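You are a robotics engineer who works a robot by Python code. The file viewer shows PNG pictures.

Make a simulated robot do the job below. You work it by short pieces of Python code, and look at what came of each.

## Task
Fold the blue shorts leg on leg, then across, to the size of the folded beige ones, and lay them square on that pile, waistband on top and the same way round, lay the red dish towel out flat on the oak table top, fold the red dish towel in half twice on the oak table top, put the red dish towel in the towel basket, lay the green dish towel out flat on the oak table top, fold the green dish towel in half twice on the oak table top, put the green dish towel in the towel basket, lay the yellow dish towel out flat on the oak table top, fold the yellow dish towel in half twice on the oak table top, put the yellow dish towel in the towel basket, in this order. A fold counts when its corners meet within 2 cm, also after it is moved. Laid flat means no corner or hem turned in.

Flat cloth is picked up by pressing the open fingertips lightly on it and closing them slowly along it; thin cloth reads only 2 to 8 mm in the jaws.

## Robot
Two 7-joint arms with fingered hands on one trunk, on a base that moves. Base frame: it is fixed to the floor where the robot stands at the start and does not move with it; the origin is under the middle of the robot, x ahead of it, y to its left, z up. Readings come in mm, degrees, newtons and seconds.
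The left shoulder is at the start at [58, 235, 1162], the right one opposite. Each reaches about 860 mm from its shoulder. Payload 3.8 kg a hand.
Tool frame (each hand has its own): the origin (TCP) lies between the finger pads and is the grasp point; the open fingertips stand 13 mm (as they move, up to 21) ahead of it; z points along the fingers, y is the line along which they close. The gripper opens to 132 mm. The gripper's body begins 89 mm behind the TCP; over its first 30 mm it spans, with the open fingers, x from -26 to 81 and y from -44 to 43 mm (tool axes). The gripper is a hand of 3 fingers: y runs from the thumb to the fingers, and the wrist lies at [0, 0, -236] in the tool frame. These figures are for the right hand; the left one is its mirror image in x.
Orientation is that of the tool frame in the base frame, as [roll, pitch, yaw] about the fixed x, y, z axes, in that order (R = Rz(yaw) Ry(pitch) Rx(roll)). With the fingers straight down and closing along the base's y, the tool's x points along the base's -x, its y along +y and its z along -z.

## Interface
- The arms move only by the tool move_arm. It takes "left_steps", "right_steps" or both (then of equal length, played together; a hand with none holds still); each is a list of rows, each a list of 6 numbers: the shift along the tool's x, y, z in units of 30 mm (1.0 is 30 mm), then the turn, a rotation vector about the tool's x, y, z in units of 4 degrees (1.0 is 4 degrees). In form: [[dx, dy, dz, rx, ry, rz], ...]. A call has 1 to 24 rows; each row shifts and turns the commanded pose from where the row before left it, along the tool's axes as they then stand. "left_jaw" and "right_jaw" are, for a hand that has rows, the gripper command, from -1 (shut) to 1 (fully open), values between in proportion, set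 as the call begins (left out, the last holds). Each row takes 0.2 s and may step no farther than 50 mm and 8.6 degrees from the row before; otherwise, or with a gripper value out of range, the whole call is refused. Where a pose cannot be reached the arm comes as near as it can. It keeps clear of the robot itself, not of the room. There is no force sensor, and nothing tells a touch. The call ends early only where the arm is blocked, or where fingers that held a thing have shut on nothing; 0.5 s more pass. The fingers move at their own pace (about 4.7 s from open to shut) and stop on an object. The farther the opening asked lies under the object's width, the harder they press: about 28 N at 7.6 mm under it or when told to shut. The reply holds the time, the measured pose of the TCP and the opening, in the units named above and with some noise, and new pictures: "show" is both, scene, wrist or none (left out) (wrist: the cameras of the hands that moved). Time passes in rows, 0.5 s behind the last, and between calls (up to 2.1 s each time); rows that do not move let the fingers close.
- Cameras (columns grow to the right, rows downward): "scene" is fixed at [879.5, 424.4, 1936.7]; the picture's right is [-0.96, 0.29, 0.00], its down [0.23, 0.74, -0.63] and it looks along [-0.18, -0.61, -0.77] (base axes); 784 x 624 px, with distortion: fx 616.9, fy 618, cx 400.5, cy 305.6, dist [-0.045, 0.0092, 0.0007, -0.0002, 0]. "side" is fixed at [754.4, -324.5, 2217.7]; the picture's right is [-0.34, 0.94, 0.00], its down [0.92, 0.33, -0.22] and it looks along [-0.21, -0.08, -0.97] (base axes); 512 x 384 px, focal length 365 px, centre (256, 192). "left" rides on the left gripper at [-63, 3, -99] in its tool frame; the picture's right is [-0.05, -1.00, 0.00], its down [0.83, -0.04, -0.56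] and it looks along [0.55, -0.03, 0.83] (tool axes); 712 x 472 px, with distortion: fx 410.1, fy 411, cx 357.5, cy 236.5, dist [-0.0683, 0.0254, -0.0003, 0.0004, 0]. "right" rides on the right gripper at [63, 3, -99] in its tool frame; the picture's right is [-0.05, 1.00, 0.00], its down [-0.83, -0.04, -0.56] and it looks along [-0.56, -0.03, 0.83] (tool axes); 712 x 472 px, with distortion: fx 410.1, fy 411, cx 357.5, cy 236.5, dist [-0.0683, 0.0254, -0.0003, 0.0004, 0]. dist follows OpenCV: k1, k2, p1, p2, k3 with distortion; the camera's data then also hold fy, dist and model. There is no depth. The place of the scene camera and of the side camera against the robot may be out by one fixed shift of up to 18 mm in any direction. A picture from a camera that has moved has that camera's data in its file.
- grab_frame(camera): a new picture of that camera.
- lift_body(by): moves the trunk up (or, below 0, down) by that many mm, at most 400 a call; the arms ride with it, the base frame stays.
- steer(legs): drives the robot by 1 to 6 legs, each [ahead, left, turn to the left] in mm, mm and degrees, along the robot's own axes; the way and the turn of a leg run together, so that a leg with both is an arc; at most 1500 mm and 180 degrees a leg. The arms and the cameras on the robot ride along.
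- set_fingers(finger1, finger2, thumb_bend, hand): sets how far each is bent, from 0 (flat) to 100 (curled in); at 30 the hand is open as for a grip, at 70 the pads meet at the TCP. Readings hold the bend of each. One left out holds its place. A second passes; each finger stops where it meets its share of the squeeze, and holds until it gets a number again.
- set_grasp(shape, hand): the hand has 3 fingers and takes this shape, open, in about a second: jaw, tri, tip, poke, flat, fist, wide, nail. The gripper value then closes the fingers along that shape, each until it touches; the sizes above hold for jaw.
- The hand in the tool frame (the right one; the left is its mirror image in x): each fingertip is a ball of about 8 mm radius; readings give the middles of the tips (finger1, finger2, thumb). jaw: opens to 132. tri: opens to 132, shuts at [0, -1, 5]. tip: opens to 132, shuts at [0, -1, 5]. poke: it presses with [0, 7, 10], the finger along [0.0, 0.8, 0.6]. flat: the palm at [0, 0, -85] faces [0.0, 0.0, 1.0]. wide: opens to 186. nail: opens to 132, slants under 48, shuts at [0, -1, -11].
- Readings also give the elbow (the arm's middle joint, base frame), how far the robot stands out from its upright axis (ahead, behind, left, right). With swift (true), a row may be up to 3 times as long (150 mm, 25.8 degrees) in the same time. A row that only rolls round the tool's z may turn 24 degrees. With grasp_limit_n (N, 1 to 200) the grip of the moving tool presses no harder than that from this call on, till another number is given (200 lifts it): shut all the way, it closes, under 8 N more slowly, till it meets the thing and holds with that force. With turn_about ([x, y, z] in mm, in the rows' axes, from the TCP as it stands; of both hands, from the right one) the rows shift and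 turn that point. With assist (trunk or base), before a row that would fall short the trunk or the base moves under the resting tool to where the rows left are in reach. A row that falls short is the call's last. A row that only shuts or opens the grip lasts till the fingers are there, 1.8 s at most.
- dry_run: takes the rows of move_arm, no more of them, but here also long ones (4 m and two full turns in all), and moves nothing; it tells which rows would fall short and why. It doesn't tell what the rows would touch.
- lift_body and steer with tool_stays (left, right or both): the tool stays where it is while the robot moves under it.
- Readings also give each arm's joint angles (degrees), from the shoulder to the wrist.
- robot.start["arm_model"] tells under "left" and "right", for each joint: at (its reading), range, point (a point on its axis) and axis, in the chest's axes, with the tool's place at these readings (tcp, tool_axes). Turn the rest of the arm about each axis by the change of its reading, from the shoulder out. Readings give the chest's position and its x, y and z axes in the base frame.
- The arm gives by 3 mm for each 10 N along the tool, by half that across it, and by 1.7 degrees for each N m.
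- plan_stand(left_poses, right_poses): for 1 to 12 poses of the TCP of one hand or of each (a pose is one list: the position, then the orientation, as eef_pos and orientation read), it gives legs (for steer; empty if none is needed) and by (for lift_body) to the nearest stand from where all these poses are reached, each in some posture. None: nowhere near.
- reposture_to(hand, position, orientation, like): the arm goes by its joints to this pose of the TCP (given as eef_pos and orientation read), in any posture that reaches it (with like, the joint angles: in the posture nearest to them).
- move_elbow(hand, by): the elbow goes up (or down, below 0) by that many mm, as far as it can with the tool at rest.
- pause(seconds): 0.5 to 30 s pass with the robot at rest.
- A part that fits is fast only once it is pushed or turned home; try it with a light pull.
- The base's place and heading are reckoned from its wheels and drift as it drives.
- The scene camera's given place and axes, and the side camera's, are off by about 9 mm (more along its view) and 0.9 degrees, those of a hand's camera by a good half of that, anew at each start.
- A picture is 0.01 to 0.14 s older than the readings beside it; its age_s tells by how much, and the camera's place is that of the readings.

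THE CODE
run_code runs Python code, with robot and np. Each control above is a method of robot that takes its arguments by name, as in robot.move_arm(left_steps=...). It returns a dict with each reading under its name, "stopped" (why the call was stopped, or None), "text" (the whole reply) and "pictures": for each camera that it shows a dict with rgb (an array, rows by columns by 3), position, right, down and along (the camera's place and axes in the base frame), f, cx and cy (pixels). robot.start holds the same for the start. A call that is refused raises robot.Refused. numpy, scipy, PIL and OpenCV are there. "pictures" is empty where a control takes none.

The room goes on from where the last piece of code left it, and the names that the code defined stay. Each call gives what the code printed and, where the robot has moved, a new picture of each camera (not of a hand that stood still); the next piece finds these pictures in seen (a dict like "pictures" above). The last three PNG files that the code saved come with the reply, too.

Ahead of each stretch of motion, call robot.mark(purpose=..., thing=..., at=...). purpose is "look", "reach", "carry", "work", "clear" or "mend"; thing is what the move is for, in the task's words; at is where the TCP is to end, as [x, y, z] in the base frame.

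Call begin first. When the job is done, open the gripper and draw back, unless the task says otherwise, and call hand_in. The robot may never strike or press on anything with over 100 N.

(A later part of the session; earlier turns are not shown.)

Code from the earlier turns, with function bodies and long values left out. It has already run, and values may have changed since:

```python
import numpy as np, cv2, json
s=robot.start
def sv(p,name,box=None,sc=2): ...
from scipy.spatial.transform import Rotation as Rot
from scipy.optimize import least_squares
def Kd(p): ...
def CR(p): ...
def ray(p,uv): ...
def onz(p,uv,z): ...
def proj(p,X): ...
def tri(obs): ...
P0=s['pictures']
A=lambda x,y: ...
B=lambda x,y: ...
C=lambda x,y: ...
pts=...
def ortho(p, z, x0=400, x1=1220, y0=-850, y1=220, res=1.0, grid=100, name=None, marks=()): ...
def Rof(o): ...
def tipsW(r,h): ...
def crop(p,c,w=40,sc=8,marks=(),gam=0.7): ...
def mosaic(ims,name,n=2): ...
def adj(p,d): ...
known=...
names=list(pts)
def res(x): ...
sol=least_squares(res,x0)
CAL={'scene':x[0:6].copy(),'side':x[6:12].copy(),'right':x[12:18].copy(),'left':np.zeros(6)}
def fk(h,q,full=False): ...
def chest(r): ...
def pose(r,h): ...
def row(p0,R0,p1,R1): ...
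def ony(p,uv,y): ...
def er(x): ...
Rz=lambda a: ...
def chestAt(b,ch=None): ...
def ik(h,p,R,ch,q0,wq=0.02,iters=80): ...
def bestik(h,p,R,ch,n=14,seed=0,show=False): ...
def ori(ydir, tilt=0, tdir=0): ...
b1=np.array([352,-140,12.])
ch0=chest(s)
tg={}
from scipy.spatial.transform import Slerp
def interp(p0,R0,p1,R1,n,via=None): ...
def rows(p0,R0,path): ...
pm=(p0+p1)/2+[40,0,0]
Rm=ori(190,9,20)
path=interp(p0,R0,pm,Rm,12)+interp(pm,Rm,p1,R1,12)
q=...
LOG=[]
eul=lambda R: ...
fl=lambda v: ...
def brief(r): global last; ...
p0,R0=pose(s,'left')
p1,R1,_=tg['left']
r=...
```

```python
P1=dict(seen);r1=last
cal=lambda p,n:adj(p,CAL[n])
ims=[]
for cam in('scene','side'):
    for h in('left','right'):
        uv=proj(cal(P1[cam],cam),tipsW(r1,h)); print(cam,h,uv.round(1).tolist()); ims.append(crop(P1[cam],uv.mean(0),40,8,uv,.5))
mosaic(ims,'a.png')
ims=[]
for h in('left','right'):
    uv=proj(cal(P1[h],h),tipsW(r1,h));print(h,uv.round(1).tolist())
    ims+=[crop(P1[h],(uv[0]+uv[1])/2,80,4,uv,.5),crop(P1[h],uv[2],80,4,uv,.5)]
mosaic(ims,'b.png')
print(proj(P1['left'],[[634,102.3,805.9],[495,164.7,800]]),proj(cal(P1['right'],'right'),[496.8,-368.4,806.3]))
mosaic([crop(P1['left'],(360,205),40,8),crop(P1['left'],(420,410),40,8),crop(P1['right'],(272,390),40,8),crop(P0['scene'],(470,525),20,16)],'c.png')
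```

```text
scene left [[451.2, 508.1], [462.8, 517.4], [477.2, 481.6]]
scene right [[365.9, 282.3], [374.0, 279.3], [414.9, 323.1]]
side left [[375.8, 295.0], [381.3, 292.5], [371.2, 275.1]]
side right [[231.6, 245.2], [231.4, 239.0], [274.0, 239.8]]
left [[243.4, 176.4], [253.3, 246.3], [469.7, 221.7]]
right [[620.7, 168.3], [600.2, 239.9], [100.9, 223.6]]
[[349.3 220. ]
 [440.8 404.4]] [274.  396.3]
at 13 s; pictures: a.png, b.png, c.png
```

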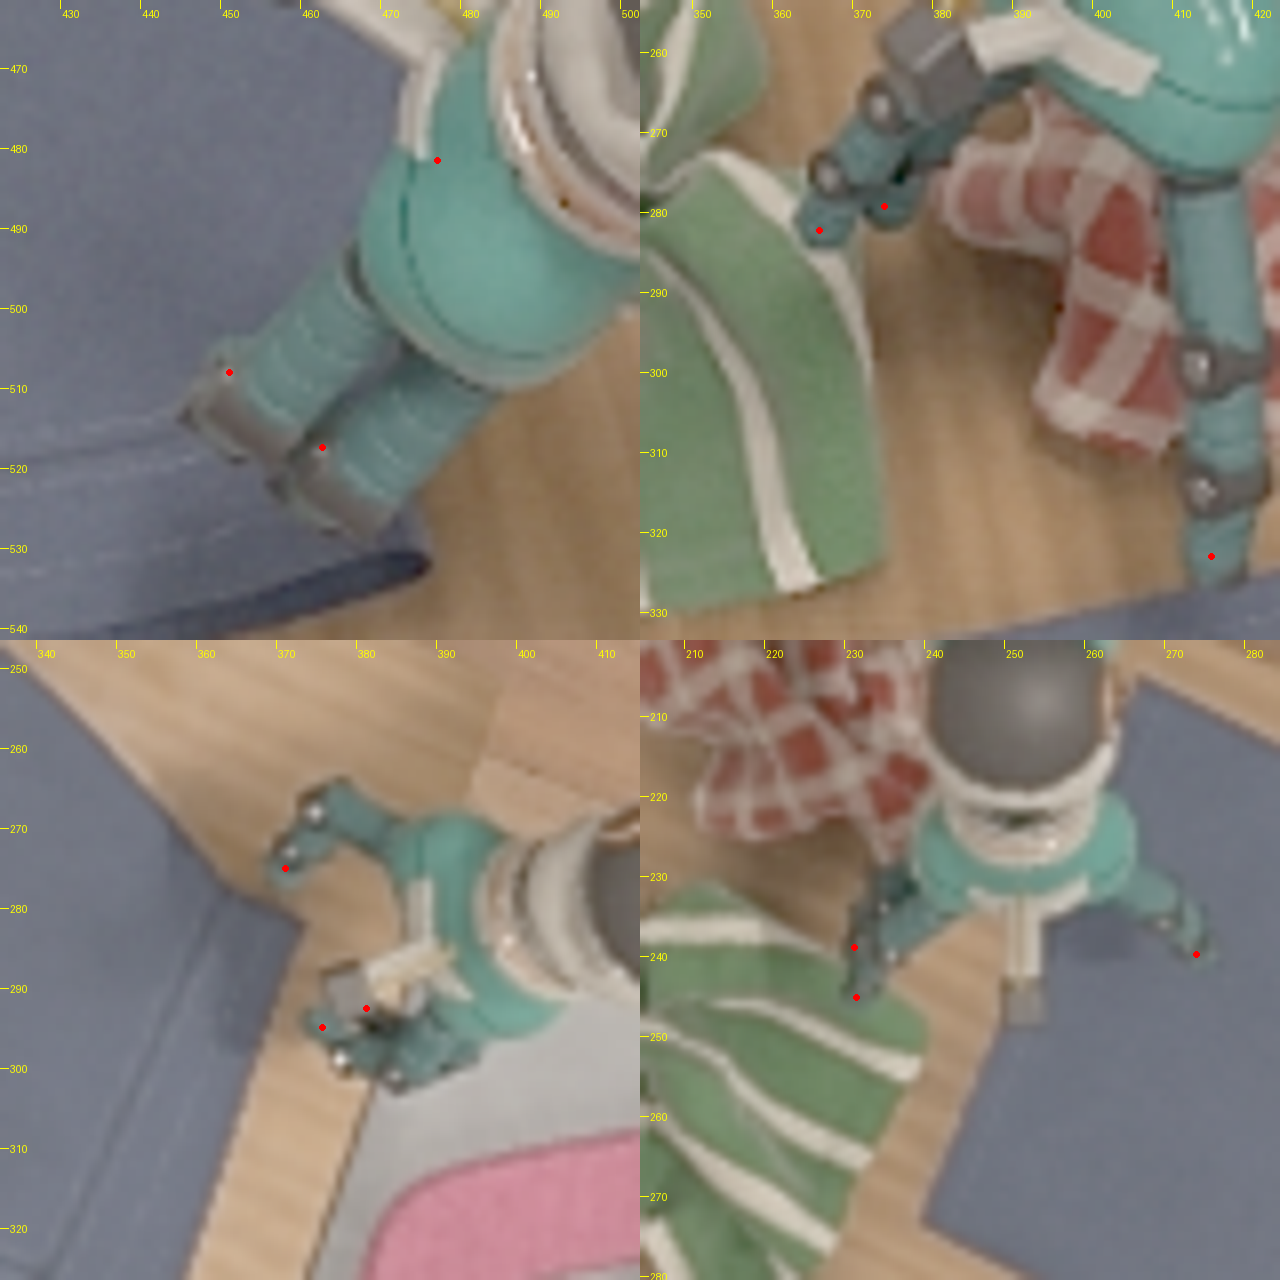

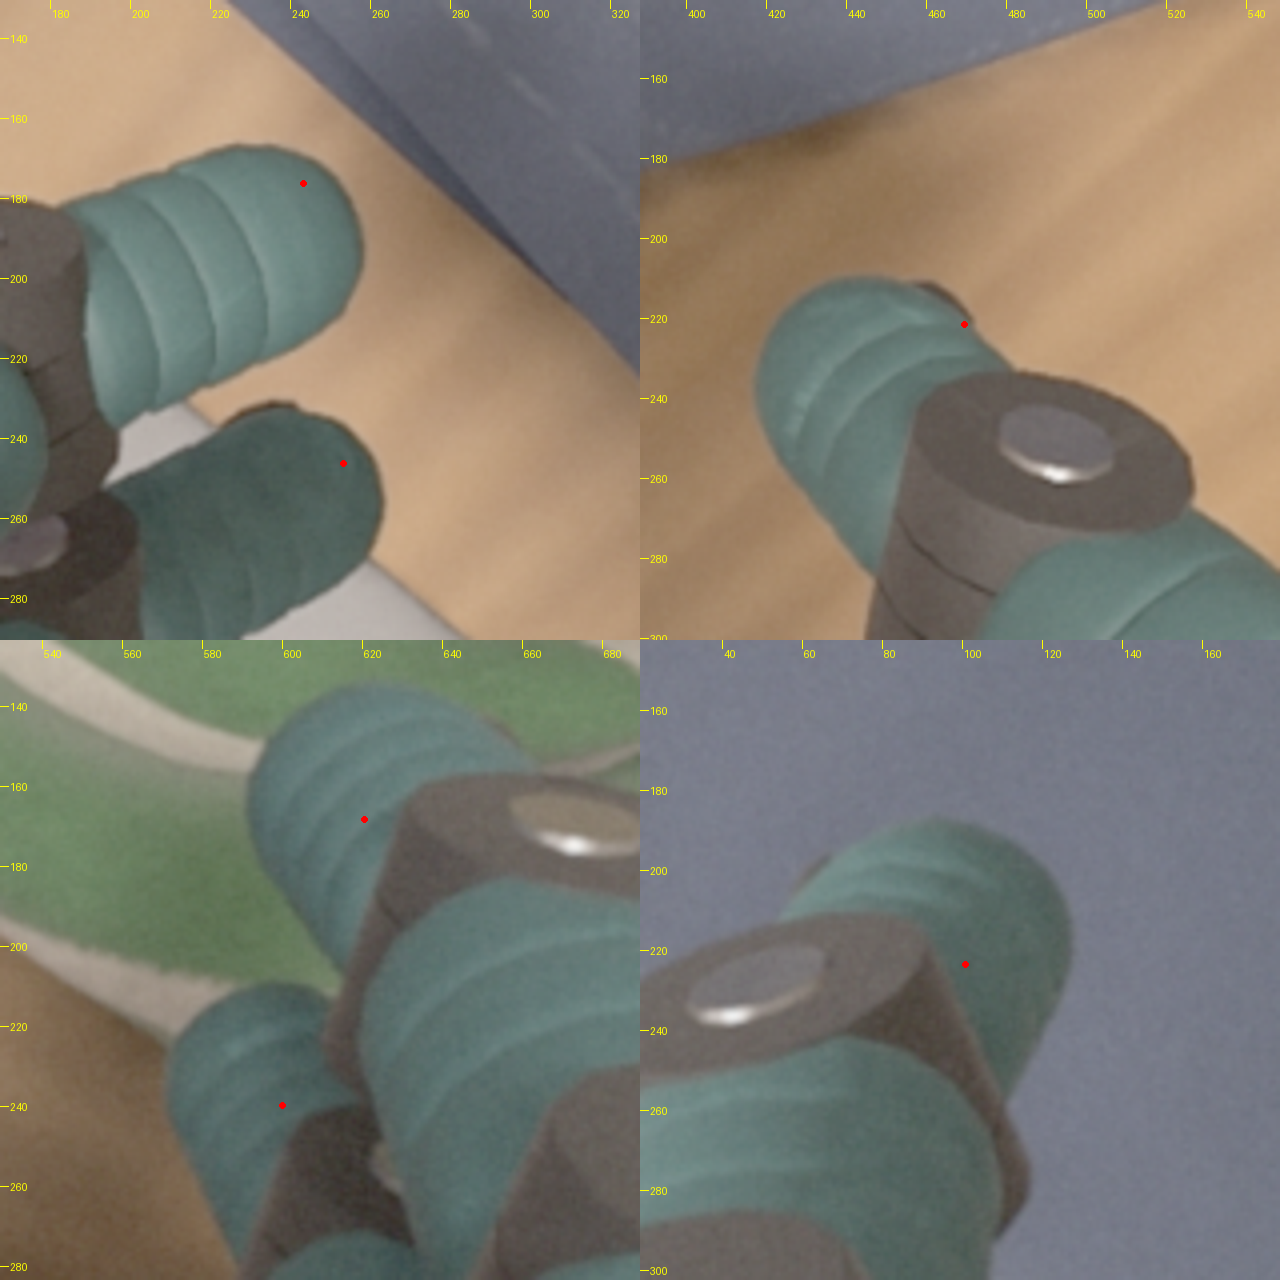

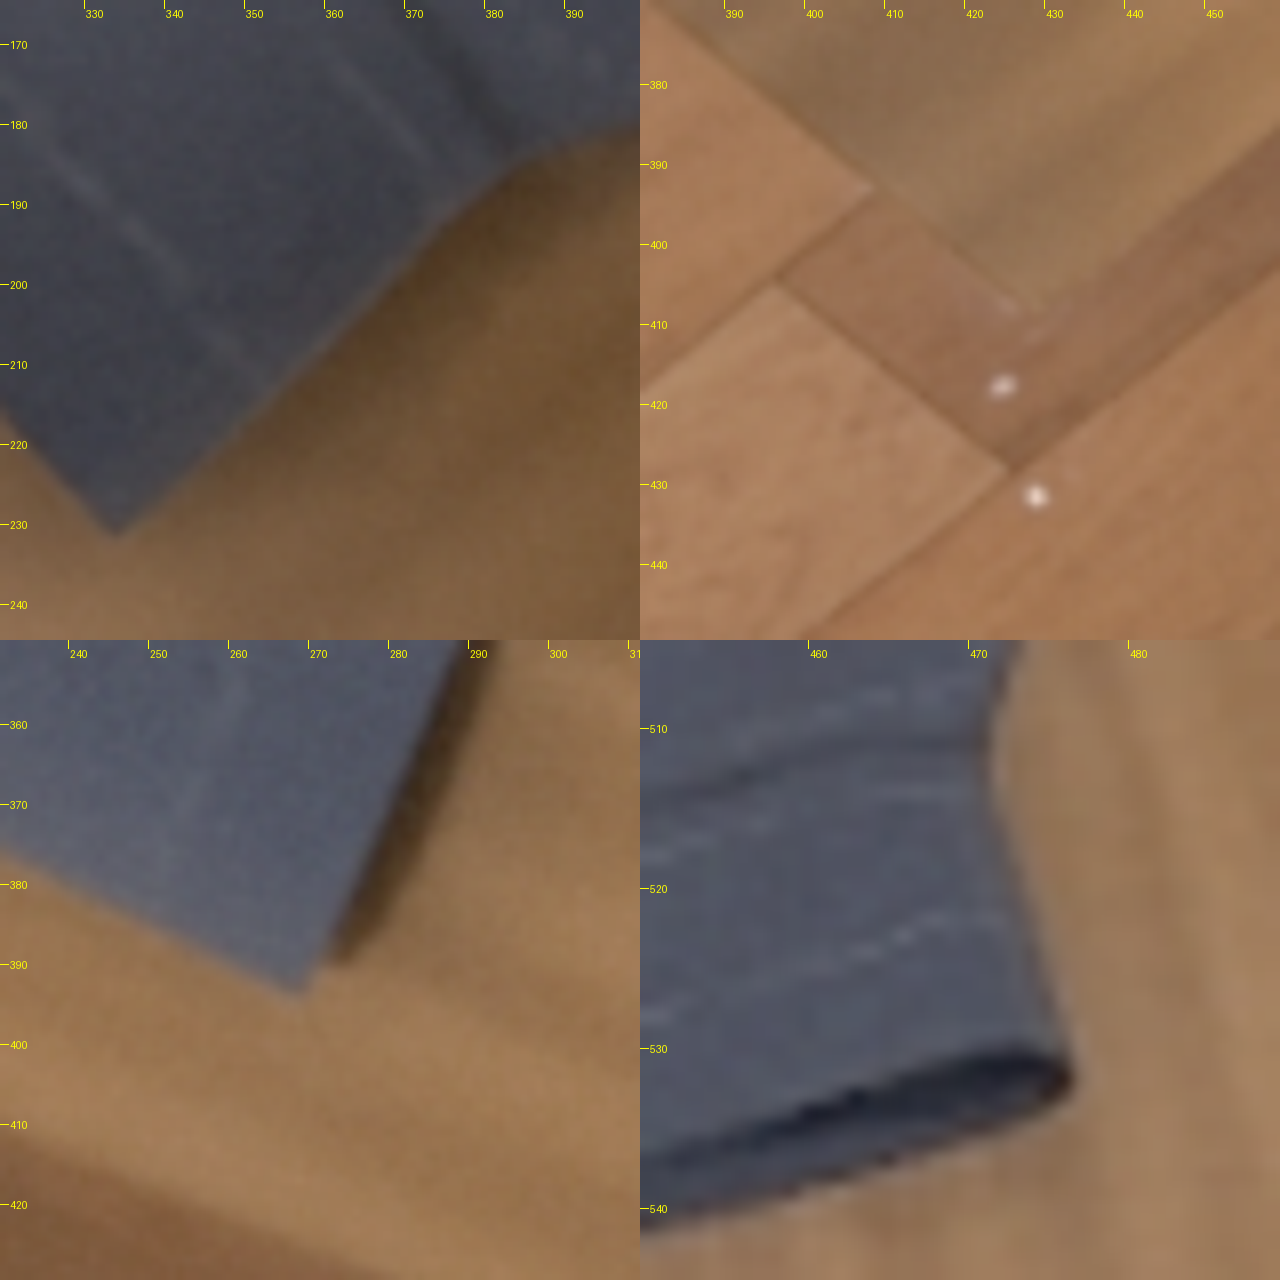

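```python
CN=['scene','side','left','right']
t0={h:tipsW(s,h) for h in('left','right')};t1={h:tipsW(r1,h) for h in('left','right')}
# observations: (cam, picture, point name or xyz, uv, sigma)
OBS=[(n,P0[n],X,u,1.5) for n,X,u in known]
for k in names:
    for n,u in zip(('scene','side','right'),pts[k]):
        if u is not None: OBS.append((n,P0[n],k,u,.7))
OBS+=[('scene',P1['scene'],t1['right'][0],(366,281.5),1.2),('scene',P1['scene'],t1['right'][1],(374.3,279),1.2),('scene',P1['scene'],t1['right'][2],(415.2,323.5),1.2),
('scene',P1['scene'],t1['left'][0],(450.5,507.5),1.5),('side',P1['side'],t1['left'][0],(375.7,294.3),1),('side',P1['side'],t1['left'][2],(371,275),1),('side',P1['side'],t1['right'][0],(231.8,244),1),('side',P1['side'],t1['right'][2],(274,239),1)]
for X,u in zip(t1['left'],[(230,195),(238,258),(444,237)]):OBS.append(('left',P1['left'],X,u,3))
for X,u in zip(t0['left'],[(87,191),(110,253),(577,246)]):OBS.append(('left',P0['left'],X,u,3))
for X,u in zip(t1['right'],[(623,166),(598,236),(95,220)]):OBS.append(('right',P1['right'],X,u,2.5))
OBS+=[('left',P1['left'],'wN',(334,231.5),4),('left',P1['left'],'t_nl',(428.5,409.5),4),('right',P1['right'],'hemNo',(269,394),4)]
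def BA():
    def res(x):
        c={n:x[6*i:6*i+6] for i,n in enumerate(CN)};r=[]
        for n in CN: r+=[c[n][:3]/(10 if n in CN[:2] else 3.5),c[n][3:]/(.6 if n in CN[:2] else .4)]
        X={k:x[25+3*i:28+3*i] for i,k in enumerate(names)}
        for k in names:r.append([(X[k][2]-x[24]-(0 if k[:2]=='t_' else 5))/1.5])
        cache={}
        for n,p,k,u,sg in OBS:
            if id(p) not in cache:cache[id(p)]=adj(p,c[n])
            r.append((proj(cache[id(p)],X[k] if isinstance(k,str) else k)-u)/sg)
        return np.concatenate(r)
    return least_squares(res,np.r_[np.concatenate([CAL[n] for n in CN]),801,sol.x[19:]],loss='soft_l1',f_scale=2)
so=BA();x=so.x
np.set_printoptions(precision=2);print(x[:24].reshape(4,6),x[24],so.cost,np.sqrt(np.diag(np.linalg.inv(so.jac.T@so.jac)))[24]);print(so.fun[-24:]);np.set_printoptions(precision=1)
for i,n in enumerate(CN):CAL[n]=x[6*i:6*i+6].copy()
PT={k:x[25+3*i:28+3*i].copy() for i,k in enumerate(names)};print(PT);ZT=x[24]
```

```text
[[-2.14 10.81  8.87  0.15 -0.13  0.61]
 [ 2.11 11.44  6.32  0.18 -0.03  0.31]
 [ 5.41 -4.49 -3.85 -0.1  -0.27  0.07]
 [ 3.08  1.62  4.28 -0.01  0.2   0.93]] 800.9838900439596 27.89490642084942 2.2899606024574246
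[-1.17 -0.16 -0.14  0.84  0.91  0.22  0.45 -0.96  0.15  0.46 -0.2  -0.53 -0.91 -0.4   0.73  0.64  0.25  0.01  0.63 -0.23  0.18  0.    0.34 -0.1 ]
{'t_nr': array([ 448.6, -754.7,  800.6]), 't_fr': array([1140.7, -791.9,  799.9]), 't_nl': array([495.3, 165.3, 800. ]), 'hemNo': array([ 498.3, -367.1,  807.1]), 'hemNi': array([ 778.4, -376. ,  804.7]), 'hemFi': array([ 848. , -378. ,  805.7]), 'hemFo': array([1127.2, -388.8,  806.5]), 'crotch': array([ 818.9, -189.9,  805.6]), 'wc': array([826.3,  38.8, 806.3]), 'wN': array([634.2, 103.8, 806.7]), 'wF': array([1025.1,   93.5,  807.7])}
at 13 s; pictures: none, as the robot has not moved
```

```python
def leg_to(b,frm=None):
    c=np.array(frm if frm is not None else last['robot x, y, heading']);th=b[2]-c[2]
    v=Rz(-c[2]-th/2)[:2,:2]@(np.array(b[:2])-c[:2])/np.sinc(np.radians(th/2)/np.pi)
    return [float(v[0]),float(v[1]),float(th)]
robot.mark(purpose='reach',thing='blue shorts',at=[1070,-365,925])
r=robot.steer(legs=[leg_to(b1)]);brief(r)
```

```text
t 15.3 stopped None base [353.9, -137.7, 11.8] chest [367.8, -136.2, 1149.0] trunk [-444.0, 37.0]
  left [979.1, 68.5, 924.7] [-179.9, 15.9, 139.8] gap 47.6 q [  95.   37.  -63.   60.  -95.   79. -100.] el [ 658.  235. 1134.]
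  right [1073.1, -366.9, 924.4] [-179.9, -18.0, 34.7] gap 131.8 q [ 94.  69. -80.  65. 102. -65.  83.] el [ 737. -522. 1182.]
at 15 s; pictures: scene, right, left, side
```

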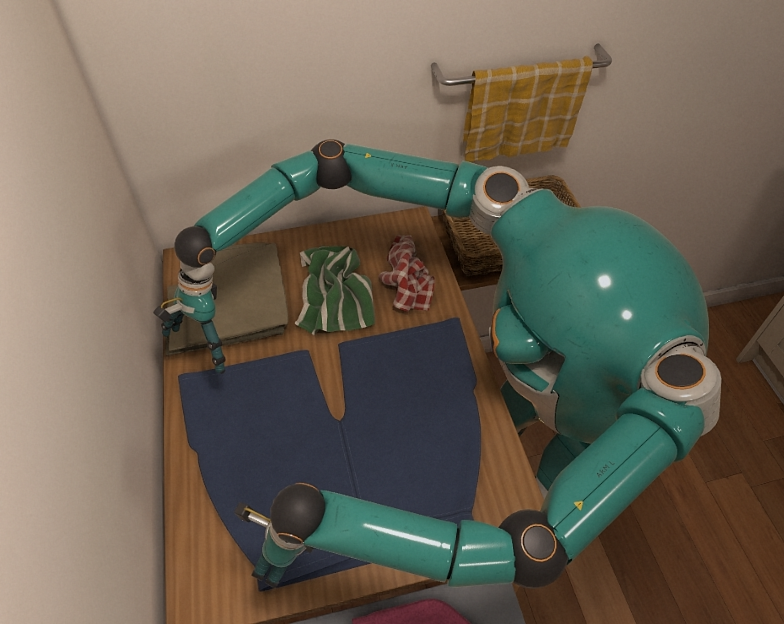

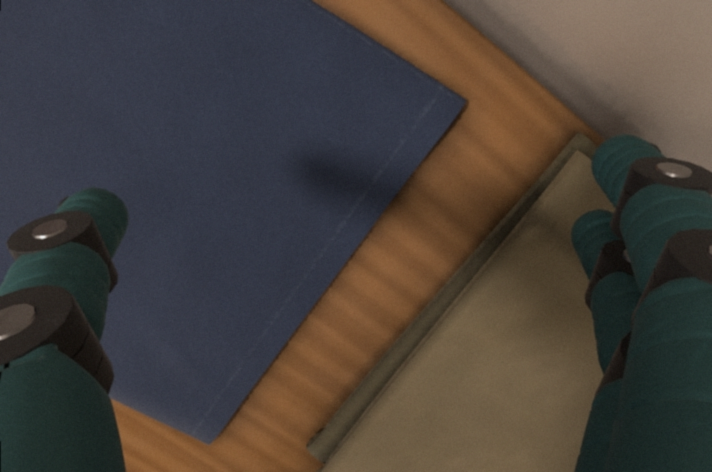

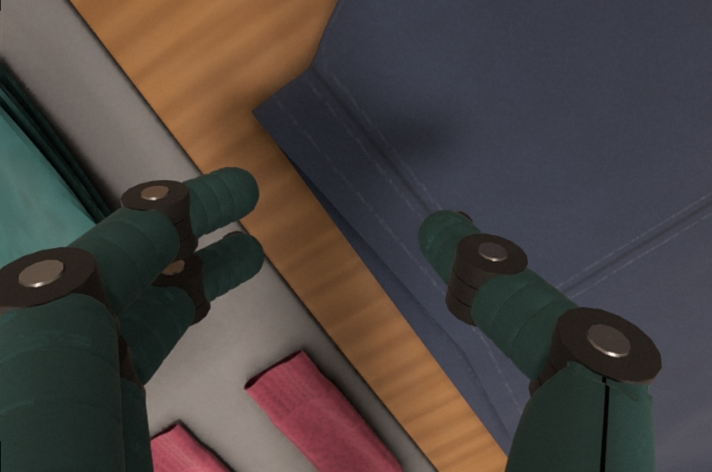

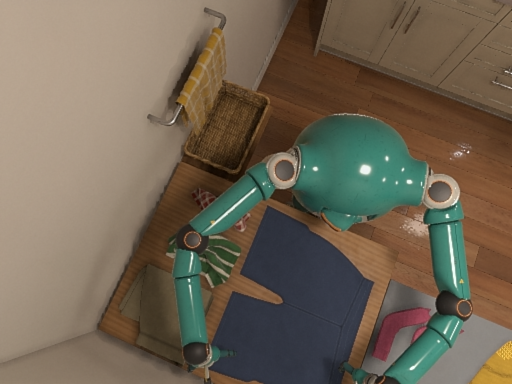

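```python
P2=dict(seen);r2=last
def cam(n,P=None): return cal((P or seen)[n],n)
print(onz(cam('right'),[(467,102),(209,443)],807),PT['hemFo'],PT['hemFi'])
print(onz(cam('left'),[(252,111),(313,66)],808),PT['wF'])
ortho(cam('right'),807,800,1200,-550,-200,.4,50,'a.png');ortho(cam('left'),807,800,1200,-120,230,.4,50,'b.png')
ims=[]
for c_ in('scene',):
    for h in('left','right'):
        uv=proj(cam(c_),tipsW(last,h)); ims.append(crop(seen[c_],uv.mean(0),40,8,uv,.5))
mosaic(ims,'c.png')
```

```text
[[1134.4 -395.2  807. ]
 [ 858.9 -380.4  807. ]] [1127.2 -388.8  806.5] [ 848.  -378.   805.7]
[[1037.2   86.2  808. ]
 [1034.8   45.5  808. ]] [1025.1   93.5  807.7]
at 15 s; pictures: a.png, b.png, c.png
```

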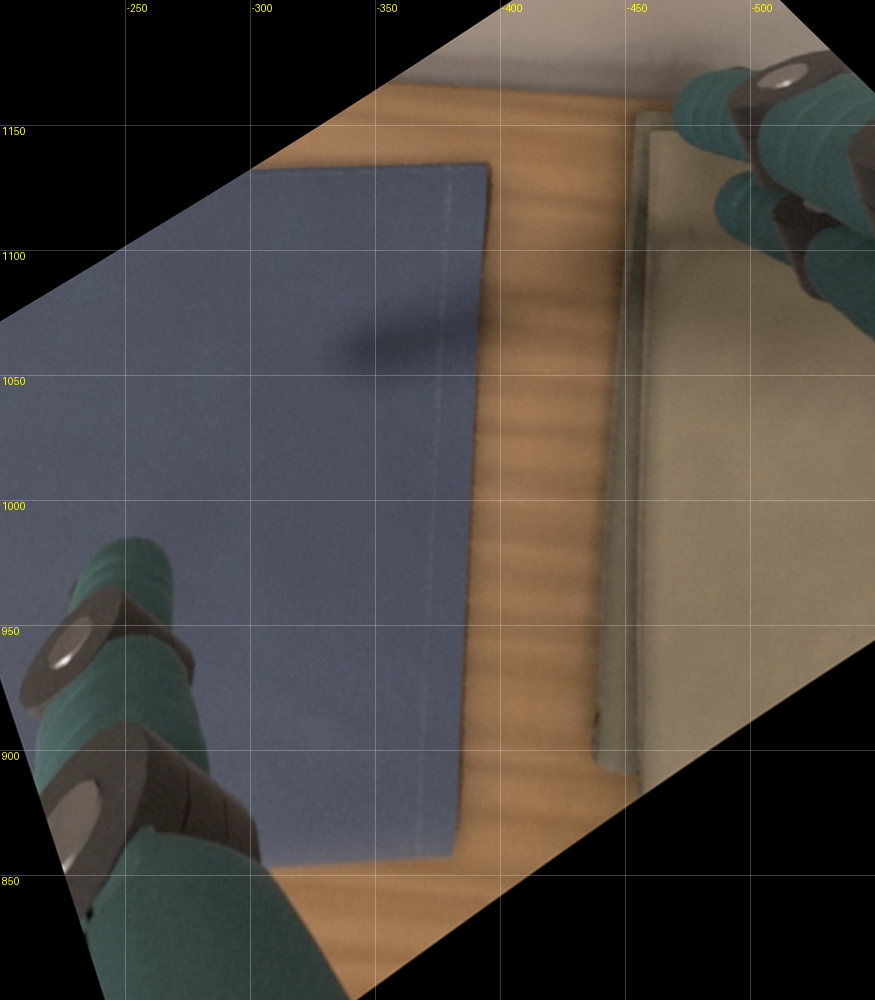

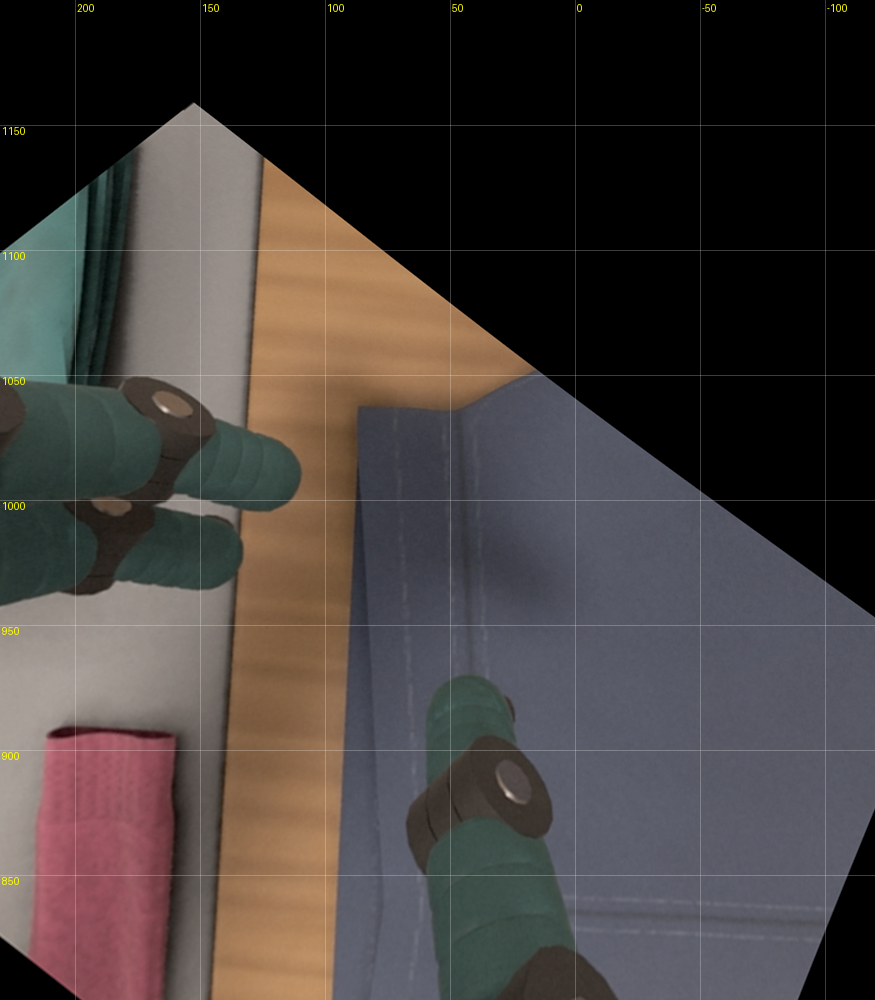

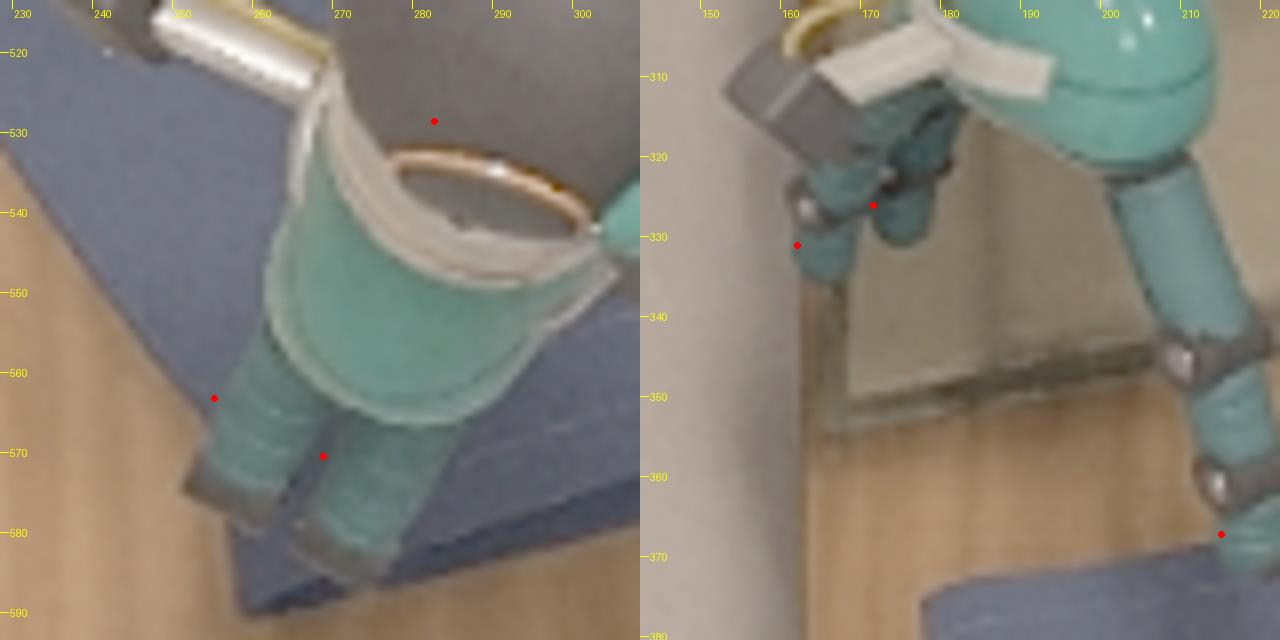

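```python
from scipy.interpolate import PchipInterpolator
HS=('left','right');CMD={};TH='blue shorts'
def sync(*hs):
    for h in hs or HS: CMD[h]=pose(last,h)
def path(h,wps,n=None,v=35,w=7.5,ease=True,start=None,ts=None):
    P=[start or CMD[h]]+[(np.array(p,float),R) for p,R in wps]
    P=[(p,R) for p,R in P]
    d=[max(np.linalg.norm(b[0]-a[0])/v,np.degrees(Rot.from_matrix(a[1].T@b[1]).magnitude())/w,1e-3) for a,b in zip(P,P[1:])]
    T=np.r_[0,np.cumsum(d)] if ts is None else np.r_[0,ts]
    if n is None: n=int(np.ceil(sum(d)+(1 if ease and sum(d)>2 else 0)))
    st=np.ones(n)
    if ease and n>=4: st[0]=st[-1]=.5
    t=np.minimum(np.cumsum(st)/st.sum()*T[-1],T[-1])
    f=PchipInterpolator(T,np.array([p for p,_ in P]));sl=Slerp(T,Rot.from_matrix([R for _,R in P]))
    return [(f(a),sl(a).as_matrix()) for a in t]
jaw=lambda g:float(np.clip(2*g/132-1,-1,1))
def mk(L,R):
    kw={};n=max(len(L or []),len(R or []))
    for h,P in(('left',L),('right',R)):
        if P: kw[h+'_steps']=rows(*CMD[h],list(P)+[P[-1]]*(n-len(P)))
    return kw
def dry(L=None,R=None):
    t=robot.dry_run(**mk(L,R))['text'];print('\n'.join(l for l in t.split('\n') if 'fingertips' not in l));return 'every row is in reach' in t and 'fall short' not in t
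def go(L=None,R=None,lg=None,rg=None,quiet=False,**kw):
    global last
    kw.update(mk(L,R))
    if lg is not None:kw['left_jaw']=jaw(lg)
    if rg is not None:kw['right_jaw']=jaw(rg)
    r=robot.move_arm(**kw)
    if quiet: last=r
    else: brief(r)
    for h,P in(('left',L),('right',R)):
        if P:
            CMD[h]=(np.array(P[-1][0],float),P[-1][1]);p,Rm=pose(r,h)
            print('  err',h,p-CMD[h][0],np.degrees(Rot.from_matrix(Rm@CMD[h][1].T).as_rotvec()),'gap',r[h+'_finger_gap'],'tipz',tipsW(r,h)[:,2])
    if r['stopped']: print('STOPPED',r['stopped'],r['text'][:600]);sync()
    return r
def mark(p,at,thing=None): robot.mark(purpose=p,thing=thing or TH,at=fl(at))
def hv(a): return np.array([np.cos(np.radians(a)),np.sin(np.radians(a)),0])
def rollx(R,a): return R@Rot.from_euler('x',a,degrees=True).as_matrix()
sync()
CR_=np.array([1134.4,-395.2,0]);CL_=np.array([1037.2,87,0])
RR=rollx(ori(305,20,35),2);RL=rollx(ori(50,16,-40),1)
print(RR[:,1],RL[:,1])
gR=CR_-23*hv(305)-3*hv(35)+[0,0,830];gL=CL_-23*hv(50)-3*hv(-40)+[0,0,830]
L=path('left',[(gL,RL)],n=14);R=path('right',[(gR+[-10,0,35],RR),(gR,RR)],n=14)
dry(L,R)
for h,g,R_ in(('left',gL,RL),('right',gR,RR)):print(ik(h,g-[0,0,13],R_,chest(last),last[h+'_joint angles']))
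```

```text
[ 0.6 -0.8 -0. ] [ 0.6  0.8 -0. ]
every row is in reach
(array([  93.7,   18.2,  -62.8,   21.8,  -94.6,   68.8, -122.5]), 0.16399951954982214, array([ 678.5,  139.4, 1092.5]))
(array([ 85.5,  50.6, -76.7,  31. , 108.5, -59.9,  59.7]), 0.1283840246233194, array([ 765.7, -449.9, 1103.8]))
at 15 s; pictures: scene, side
```

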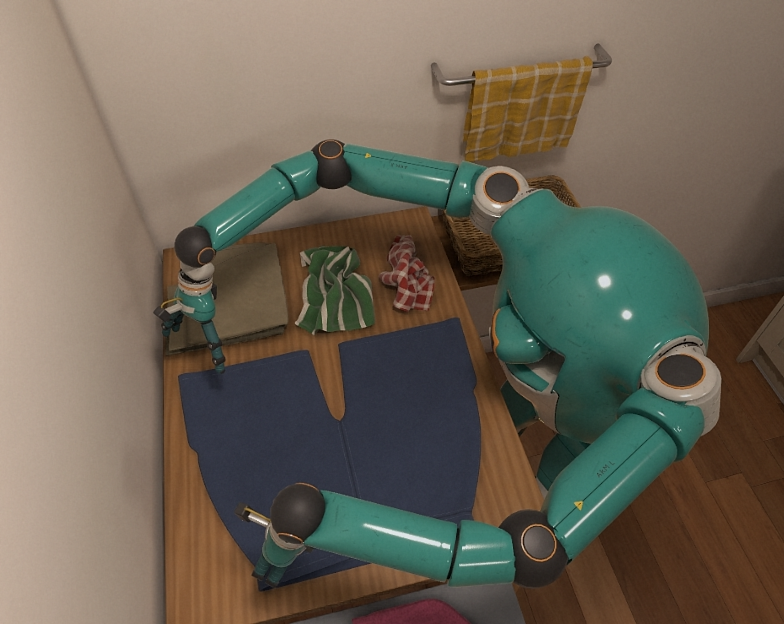

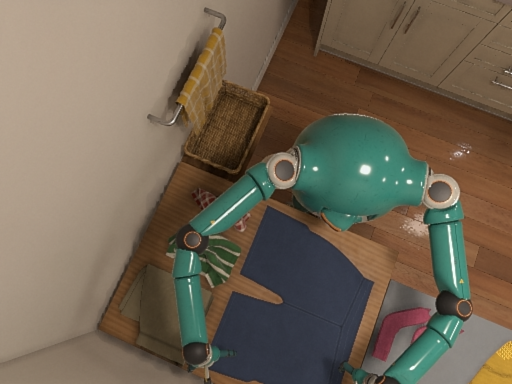

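```python
RR=rollx(ori(305,20,35),-2);RL=rollx(ori(50,19,-40),-2)
L=path('left',[(gL,RL)],n=14);R=path('right',[(gR+[-12,0,40],RR),(gR,RR)],n=14)
mark('reach',gR-[0,0,13]);r=go(L,R,rg=48)
print(r['left_fingertips'],r['right_fingertips'])
```

```text
t 18.5 stopped None base [354.2, -137.8, 11.8] chest [367.5, -136.1, 1149.1] trunk [-444.0, 37.0]
  left [1019.9, 71.6, 830.4] [178.2, 19.1, 139.9] gap 47.6 q [  91.   26.  -64.   40.  -98.   66. -111.] el [ 668.  188. 1089.]
  right [1118.4, -377.9, 830.5] [178.0, -19.7, 35.1] gap 47.6 q [ 86.  55. -78.  41. 102. -58.  69.] el [ 761. -469. 1117.]
  err left [-0.2  0.3  0.4] [-0.2  0.  -0.2] gap 47.6 tipz [831.1 822.7 826. ]
  err right [-0.4  0.2  0.5] [-0.2  0.2  0.1] gap 47.6 tipz [831.  822.8 825.4]
[[-11.7, 32.5, 4.3], [12.4, 32.0, 4.9], [-0.6, -33.1, 3.8]] [[12.2, 31.8, 5.0], [-11.8, 31.7, 5.1], [0.0, -32.9, 4.3]]
at 18 s; pictures: scene, right, left, side
```

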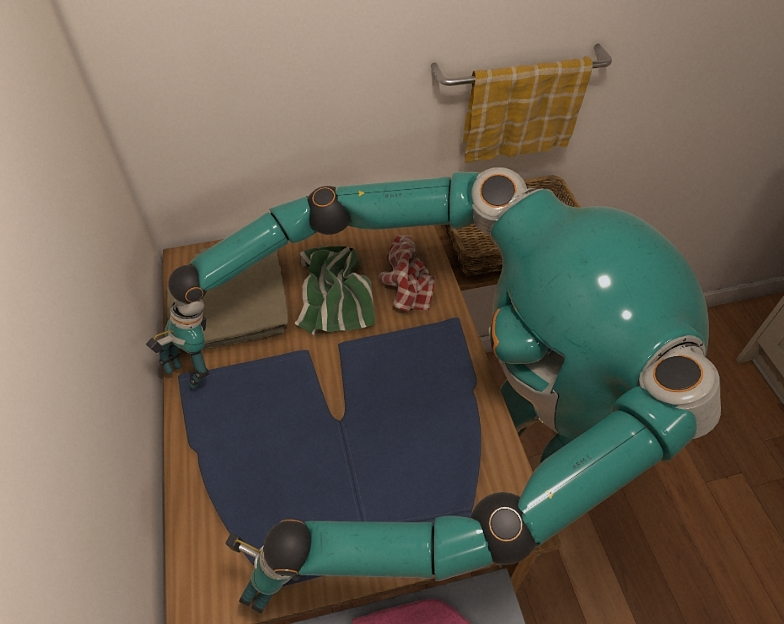

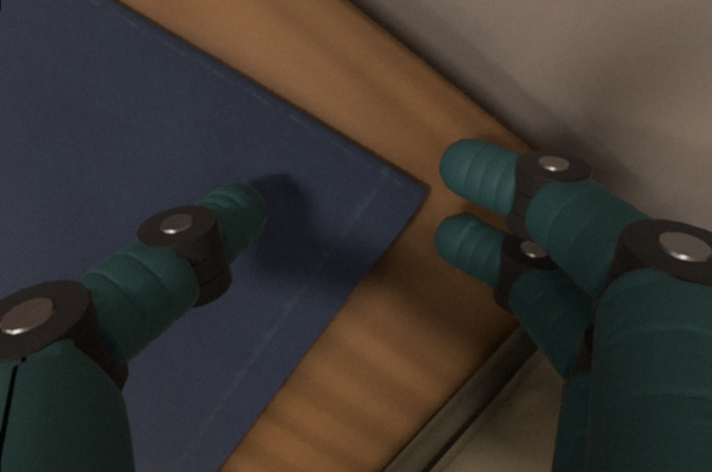

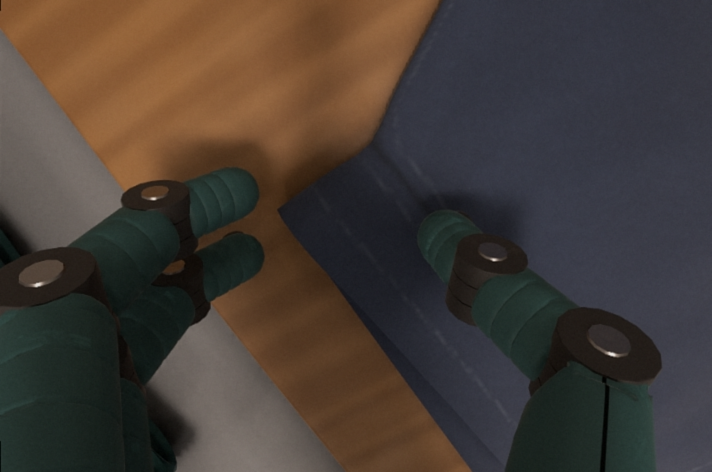

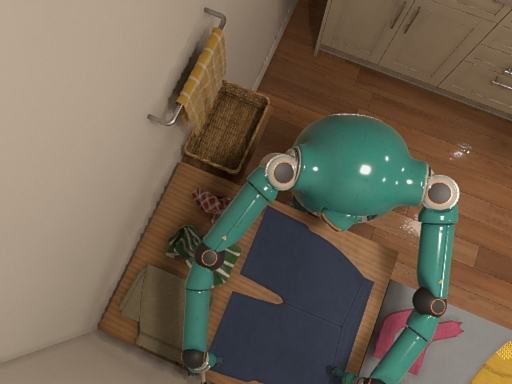

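```python
P3=dict(seen)
print(tri([(cam('right',P2),(467,102)),(cam('right'),(429,187))]))
print(tri([(cam('left',P2),(252,111)),(cam('left'),(277,210))]))
print(tri([(cam('left',P2),(312,66)),(cam('left'),(374,141))]))
print(onz(cam('right'),(429,187),806),onz(cam('left'),(277,210),807))
def match(pa,pb,z,box,res=.5):
    # best plane height by comparing rectified patches
    out=[]
    for zz in z:
        a=ortho(pa,zz,*box,res).astype('f4').mean(2);b=ortho(pb,zz,*box,res).astype('f4').mean(2)
        a=cv2.GaussianBlur(a,(0,0),1.5)-cv2.GaussianBlur(a,(0,0),8);b=cv2.GaussianBlur(b,(0,0),1.5)-cv2.GaussianBlur(b,(0,0),8)
        out.append(np.corrcoef(a.ravel(),b.ravel())[0,1])
    return z[int(np.argmax(out))],max(out)
print(match(cam('right',P2),cam('right'),np.arange(790,815,1.),(1020,1090,-425,-395)))
print(match(cam('left',P2),cam('left'),np.arange(790,815,1.),(1050,1100,60,115)))
```

```text
(array([1137.2, -398.6,  791.7]), [0.8998543929255766, 0.8998543929254562])
(array([1037.1,   86.1,  808.8]), [0.10145877579106531, 0.10145877579135304])
(array([1035.8,   45.9,  803.1]), [0.14111259136220497, 0.14111259136218696])
[1137.6 -396.3  806. ] [1037.1   86.7  807. ]
(np.float64(796.0), np.float64(0.8132901134271583))
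(np.float64(790.0), np.float64(0.23072714252280885))
at 18 s; pictures: none, as the robot has not moved
```

```python
def sh(h,d,n=2): return path(h,[(CMD[h][0]+np.array(d,float),CMD[h][1])],n=n)
mark('reach',gR-[0,0,14])
r=go(sh('left',[0,0,-14],3),sh('right',[2,0,-14],3),quiet=True)
print(r['left_fingertips'],r['right_fingertips'],r['left_bend'],r['right_bend'])
```

```text
err left [-0.1  0.1  2.7] [-0.1 -0.2 -0.1] gap 48.0 tipz [819.6 811.1 814.2]
  err right [-0.5  0.2  0.2] [-0.2  0.1  0.1] gap 47.6 tipz [816.7 808.5 811. ]
[[-11.7, 32.5, 4.3], [12.4, 32.0, 4.9], [-0.6, -33.1, 3.8]] [[12.2, 31.8, 5.0], [-11.8, 31.7, 5.1], [0.0, -32.9, 4.3]] [55.0, 56.0, 55.0] [56.0, 56.0, 56.0]
at 19 s; pictures: scene, right, left, side
```

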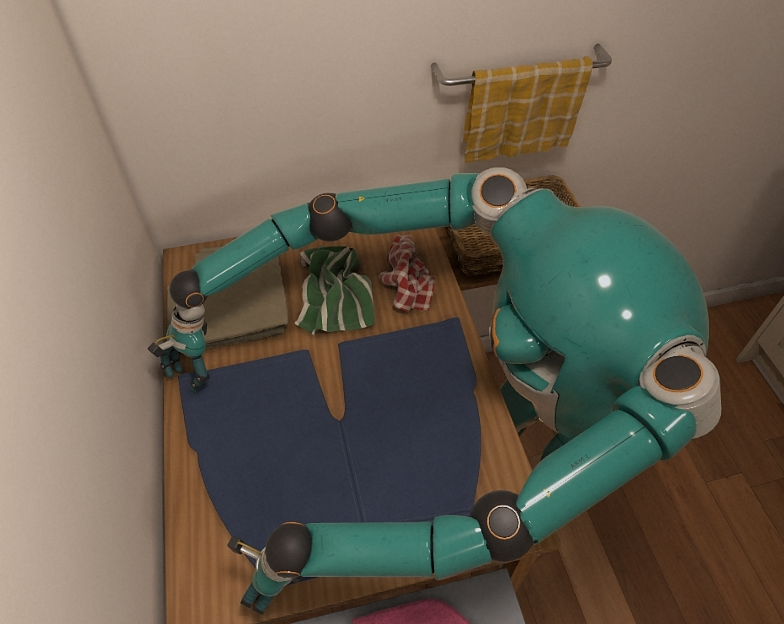

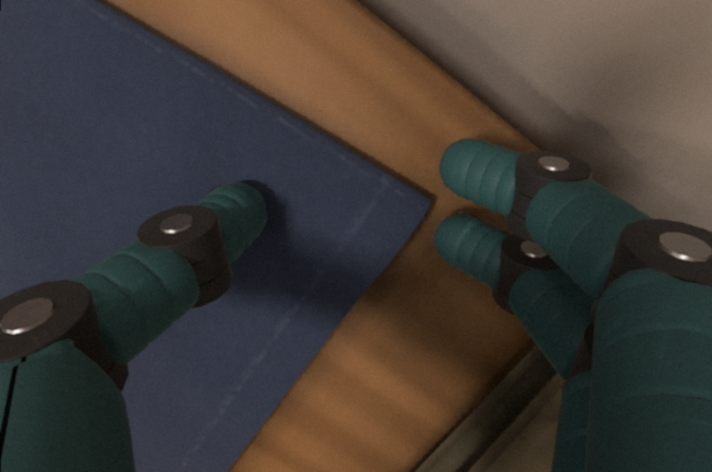

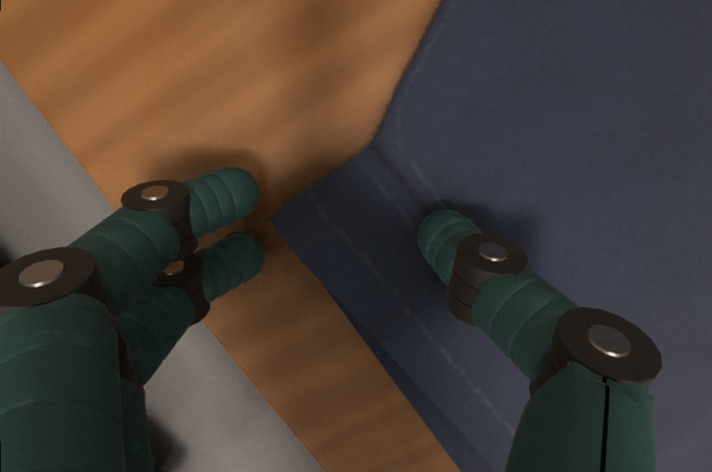

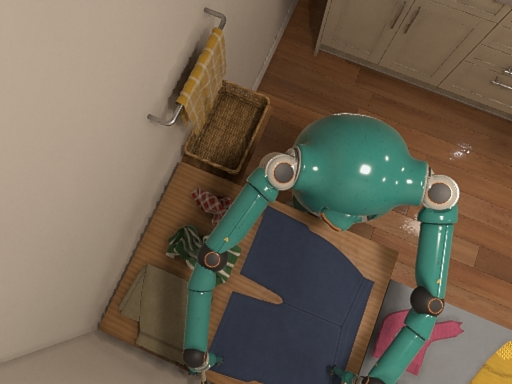

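```python
r=go(None,sh('right',[0,0,-4],1),quiet=True);print(r['left_eef_pos'])
```

```text
err right [-1.2 -0.1  1.6] [-0.2  0.1  0.1] gap 47.6 tipz [814.1 805.9 808.4]
[1019.9, 71.3, 818.6]
at 20 s; pictures: scene, side
```

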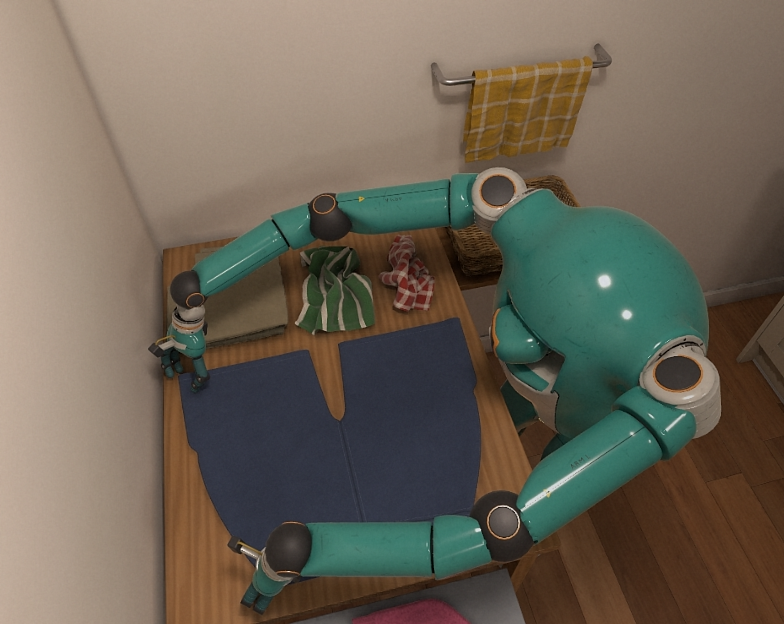

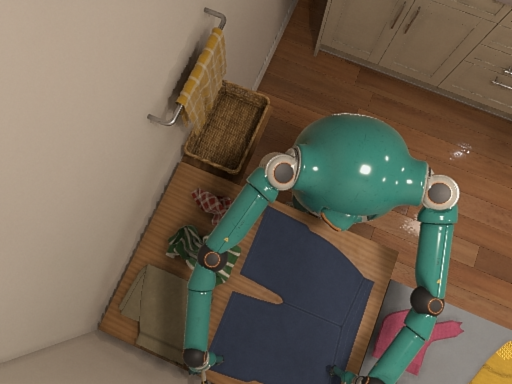

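```python
def closepath(h,d,n=7,hold=4):
    P=path(h,[(CMD[h][0]+np.array(d,float),CMD[h][1])],n=n,ease=False);return P+[P[-1]]*hold
mark('work',CMD['right'][0]-18*hv(305))
r=go(closepath('left',-18*hv(50)+[0,0,.8]),closepath('right',-18*hv(305)),lg=0,rg=0,quiet=True)
print(r['left_fingertips'],r['right_fingertips'],r['left_bend'],r['right_bend'])
```

```text
err left [-1.3  0.7  0.7] [-0.1 -0.  -0.1] gap 0.0 tipz [817.6 812.  817.7]
  err right [-0.  -0.9  3.1] [-0.  -0.1  0.1] gap 0.0 tipz [812.7 806.2 809. ]
[[-11.8, -0.4, 4.0], [11.3, 13.8, 2.4], [-0.6, 3.3, 0.1]] [[11.8, 4.6, 7.0], [-11.7, 12.6, 5.7], [-0.2, -4.1, 6.3]] [73.0, 68.0, 70.0] [71.0, 66.0, 70.0]
at 23 s; pictures: scene, right, left, side
```

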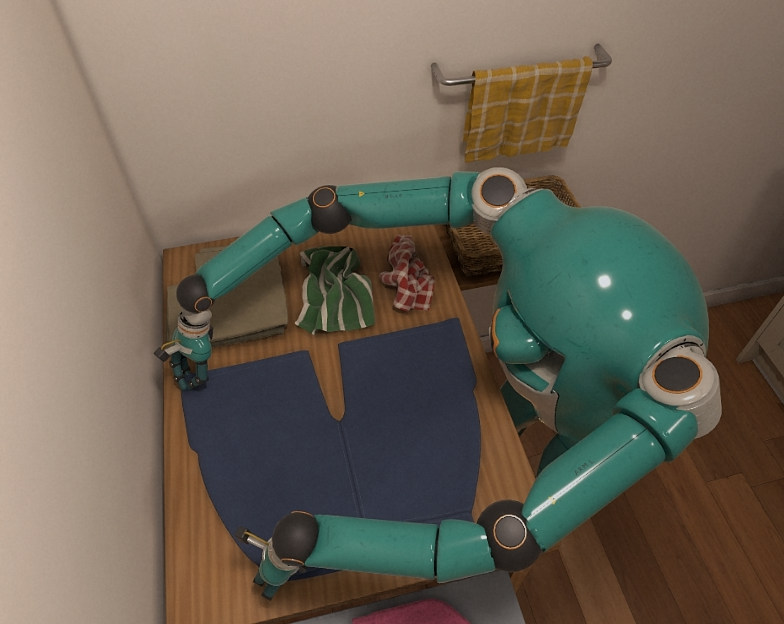

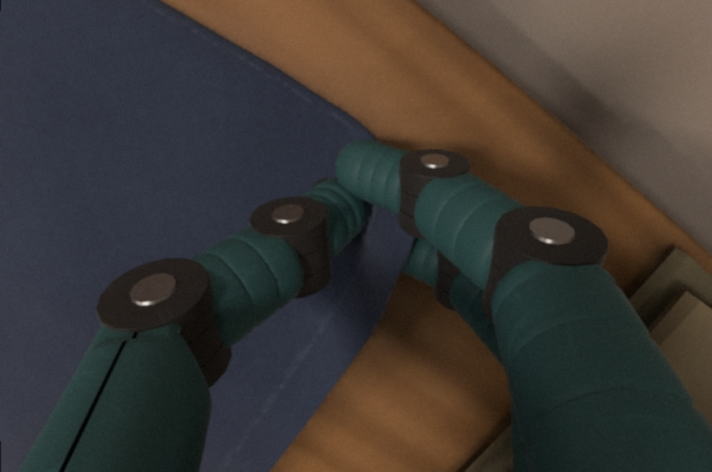

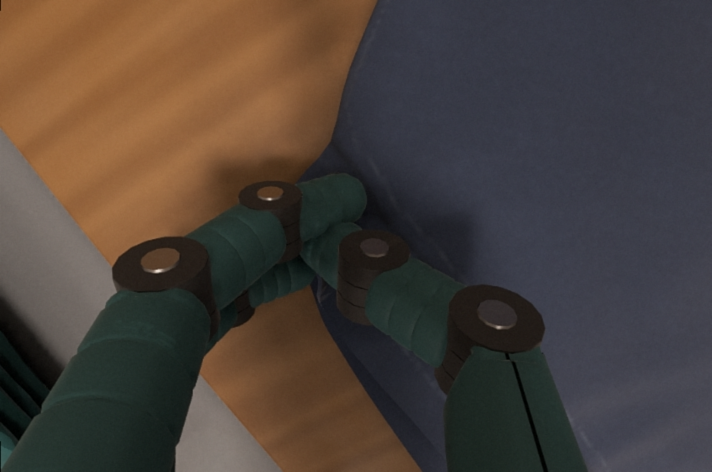

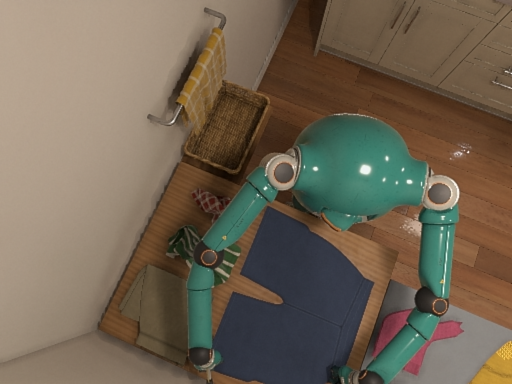

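```python
mosaic([crop(seen['right'],(380,215),110,4,gam=.45),crop(seen['left'],(330,250),110,4,gam=.45),crop(seen['scene'],(190,380),30,14,gam=.45),crop(seen['scene'],(270,580),30,14,gam=.45)],'a.png')
```

```text
at 23 s; pictures: a.png
```

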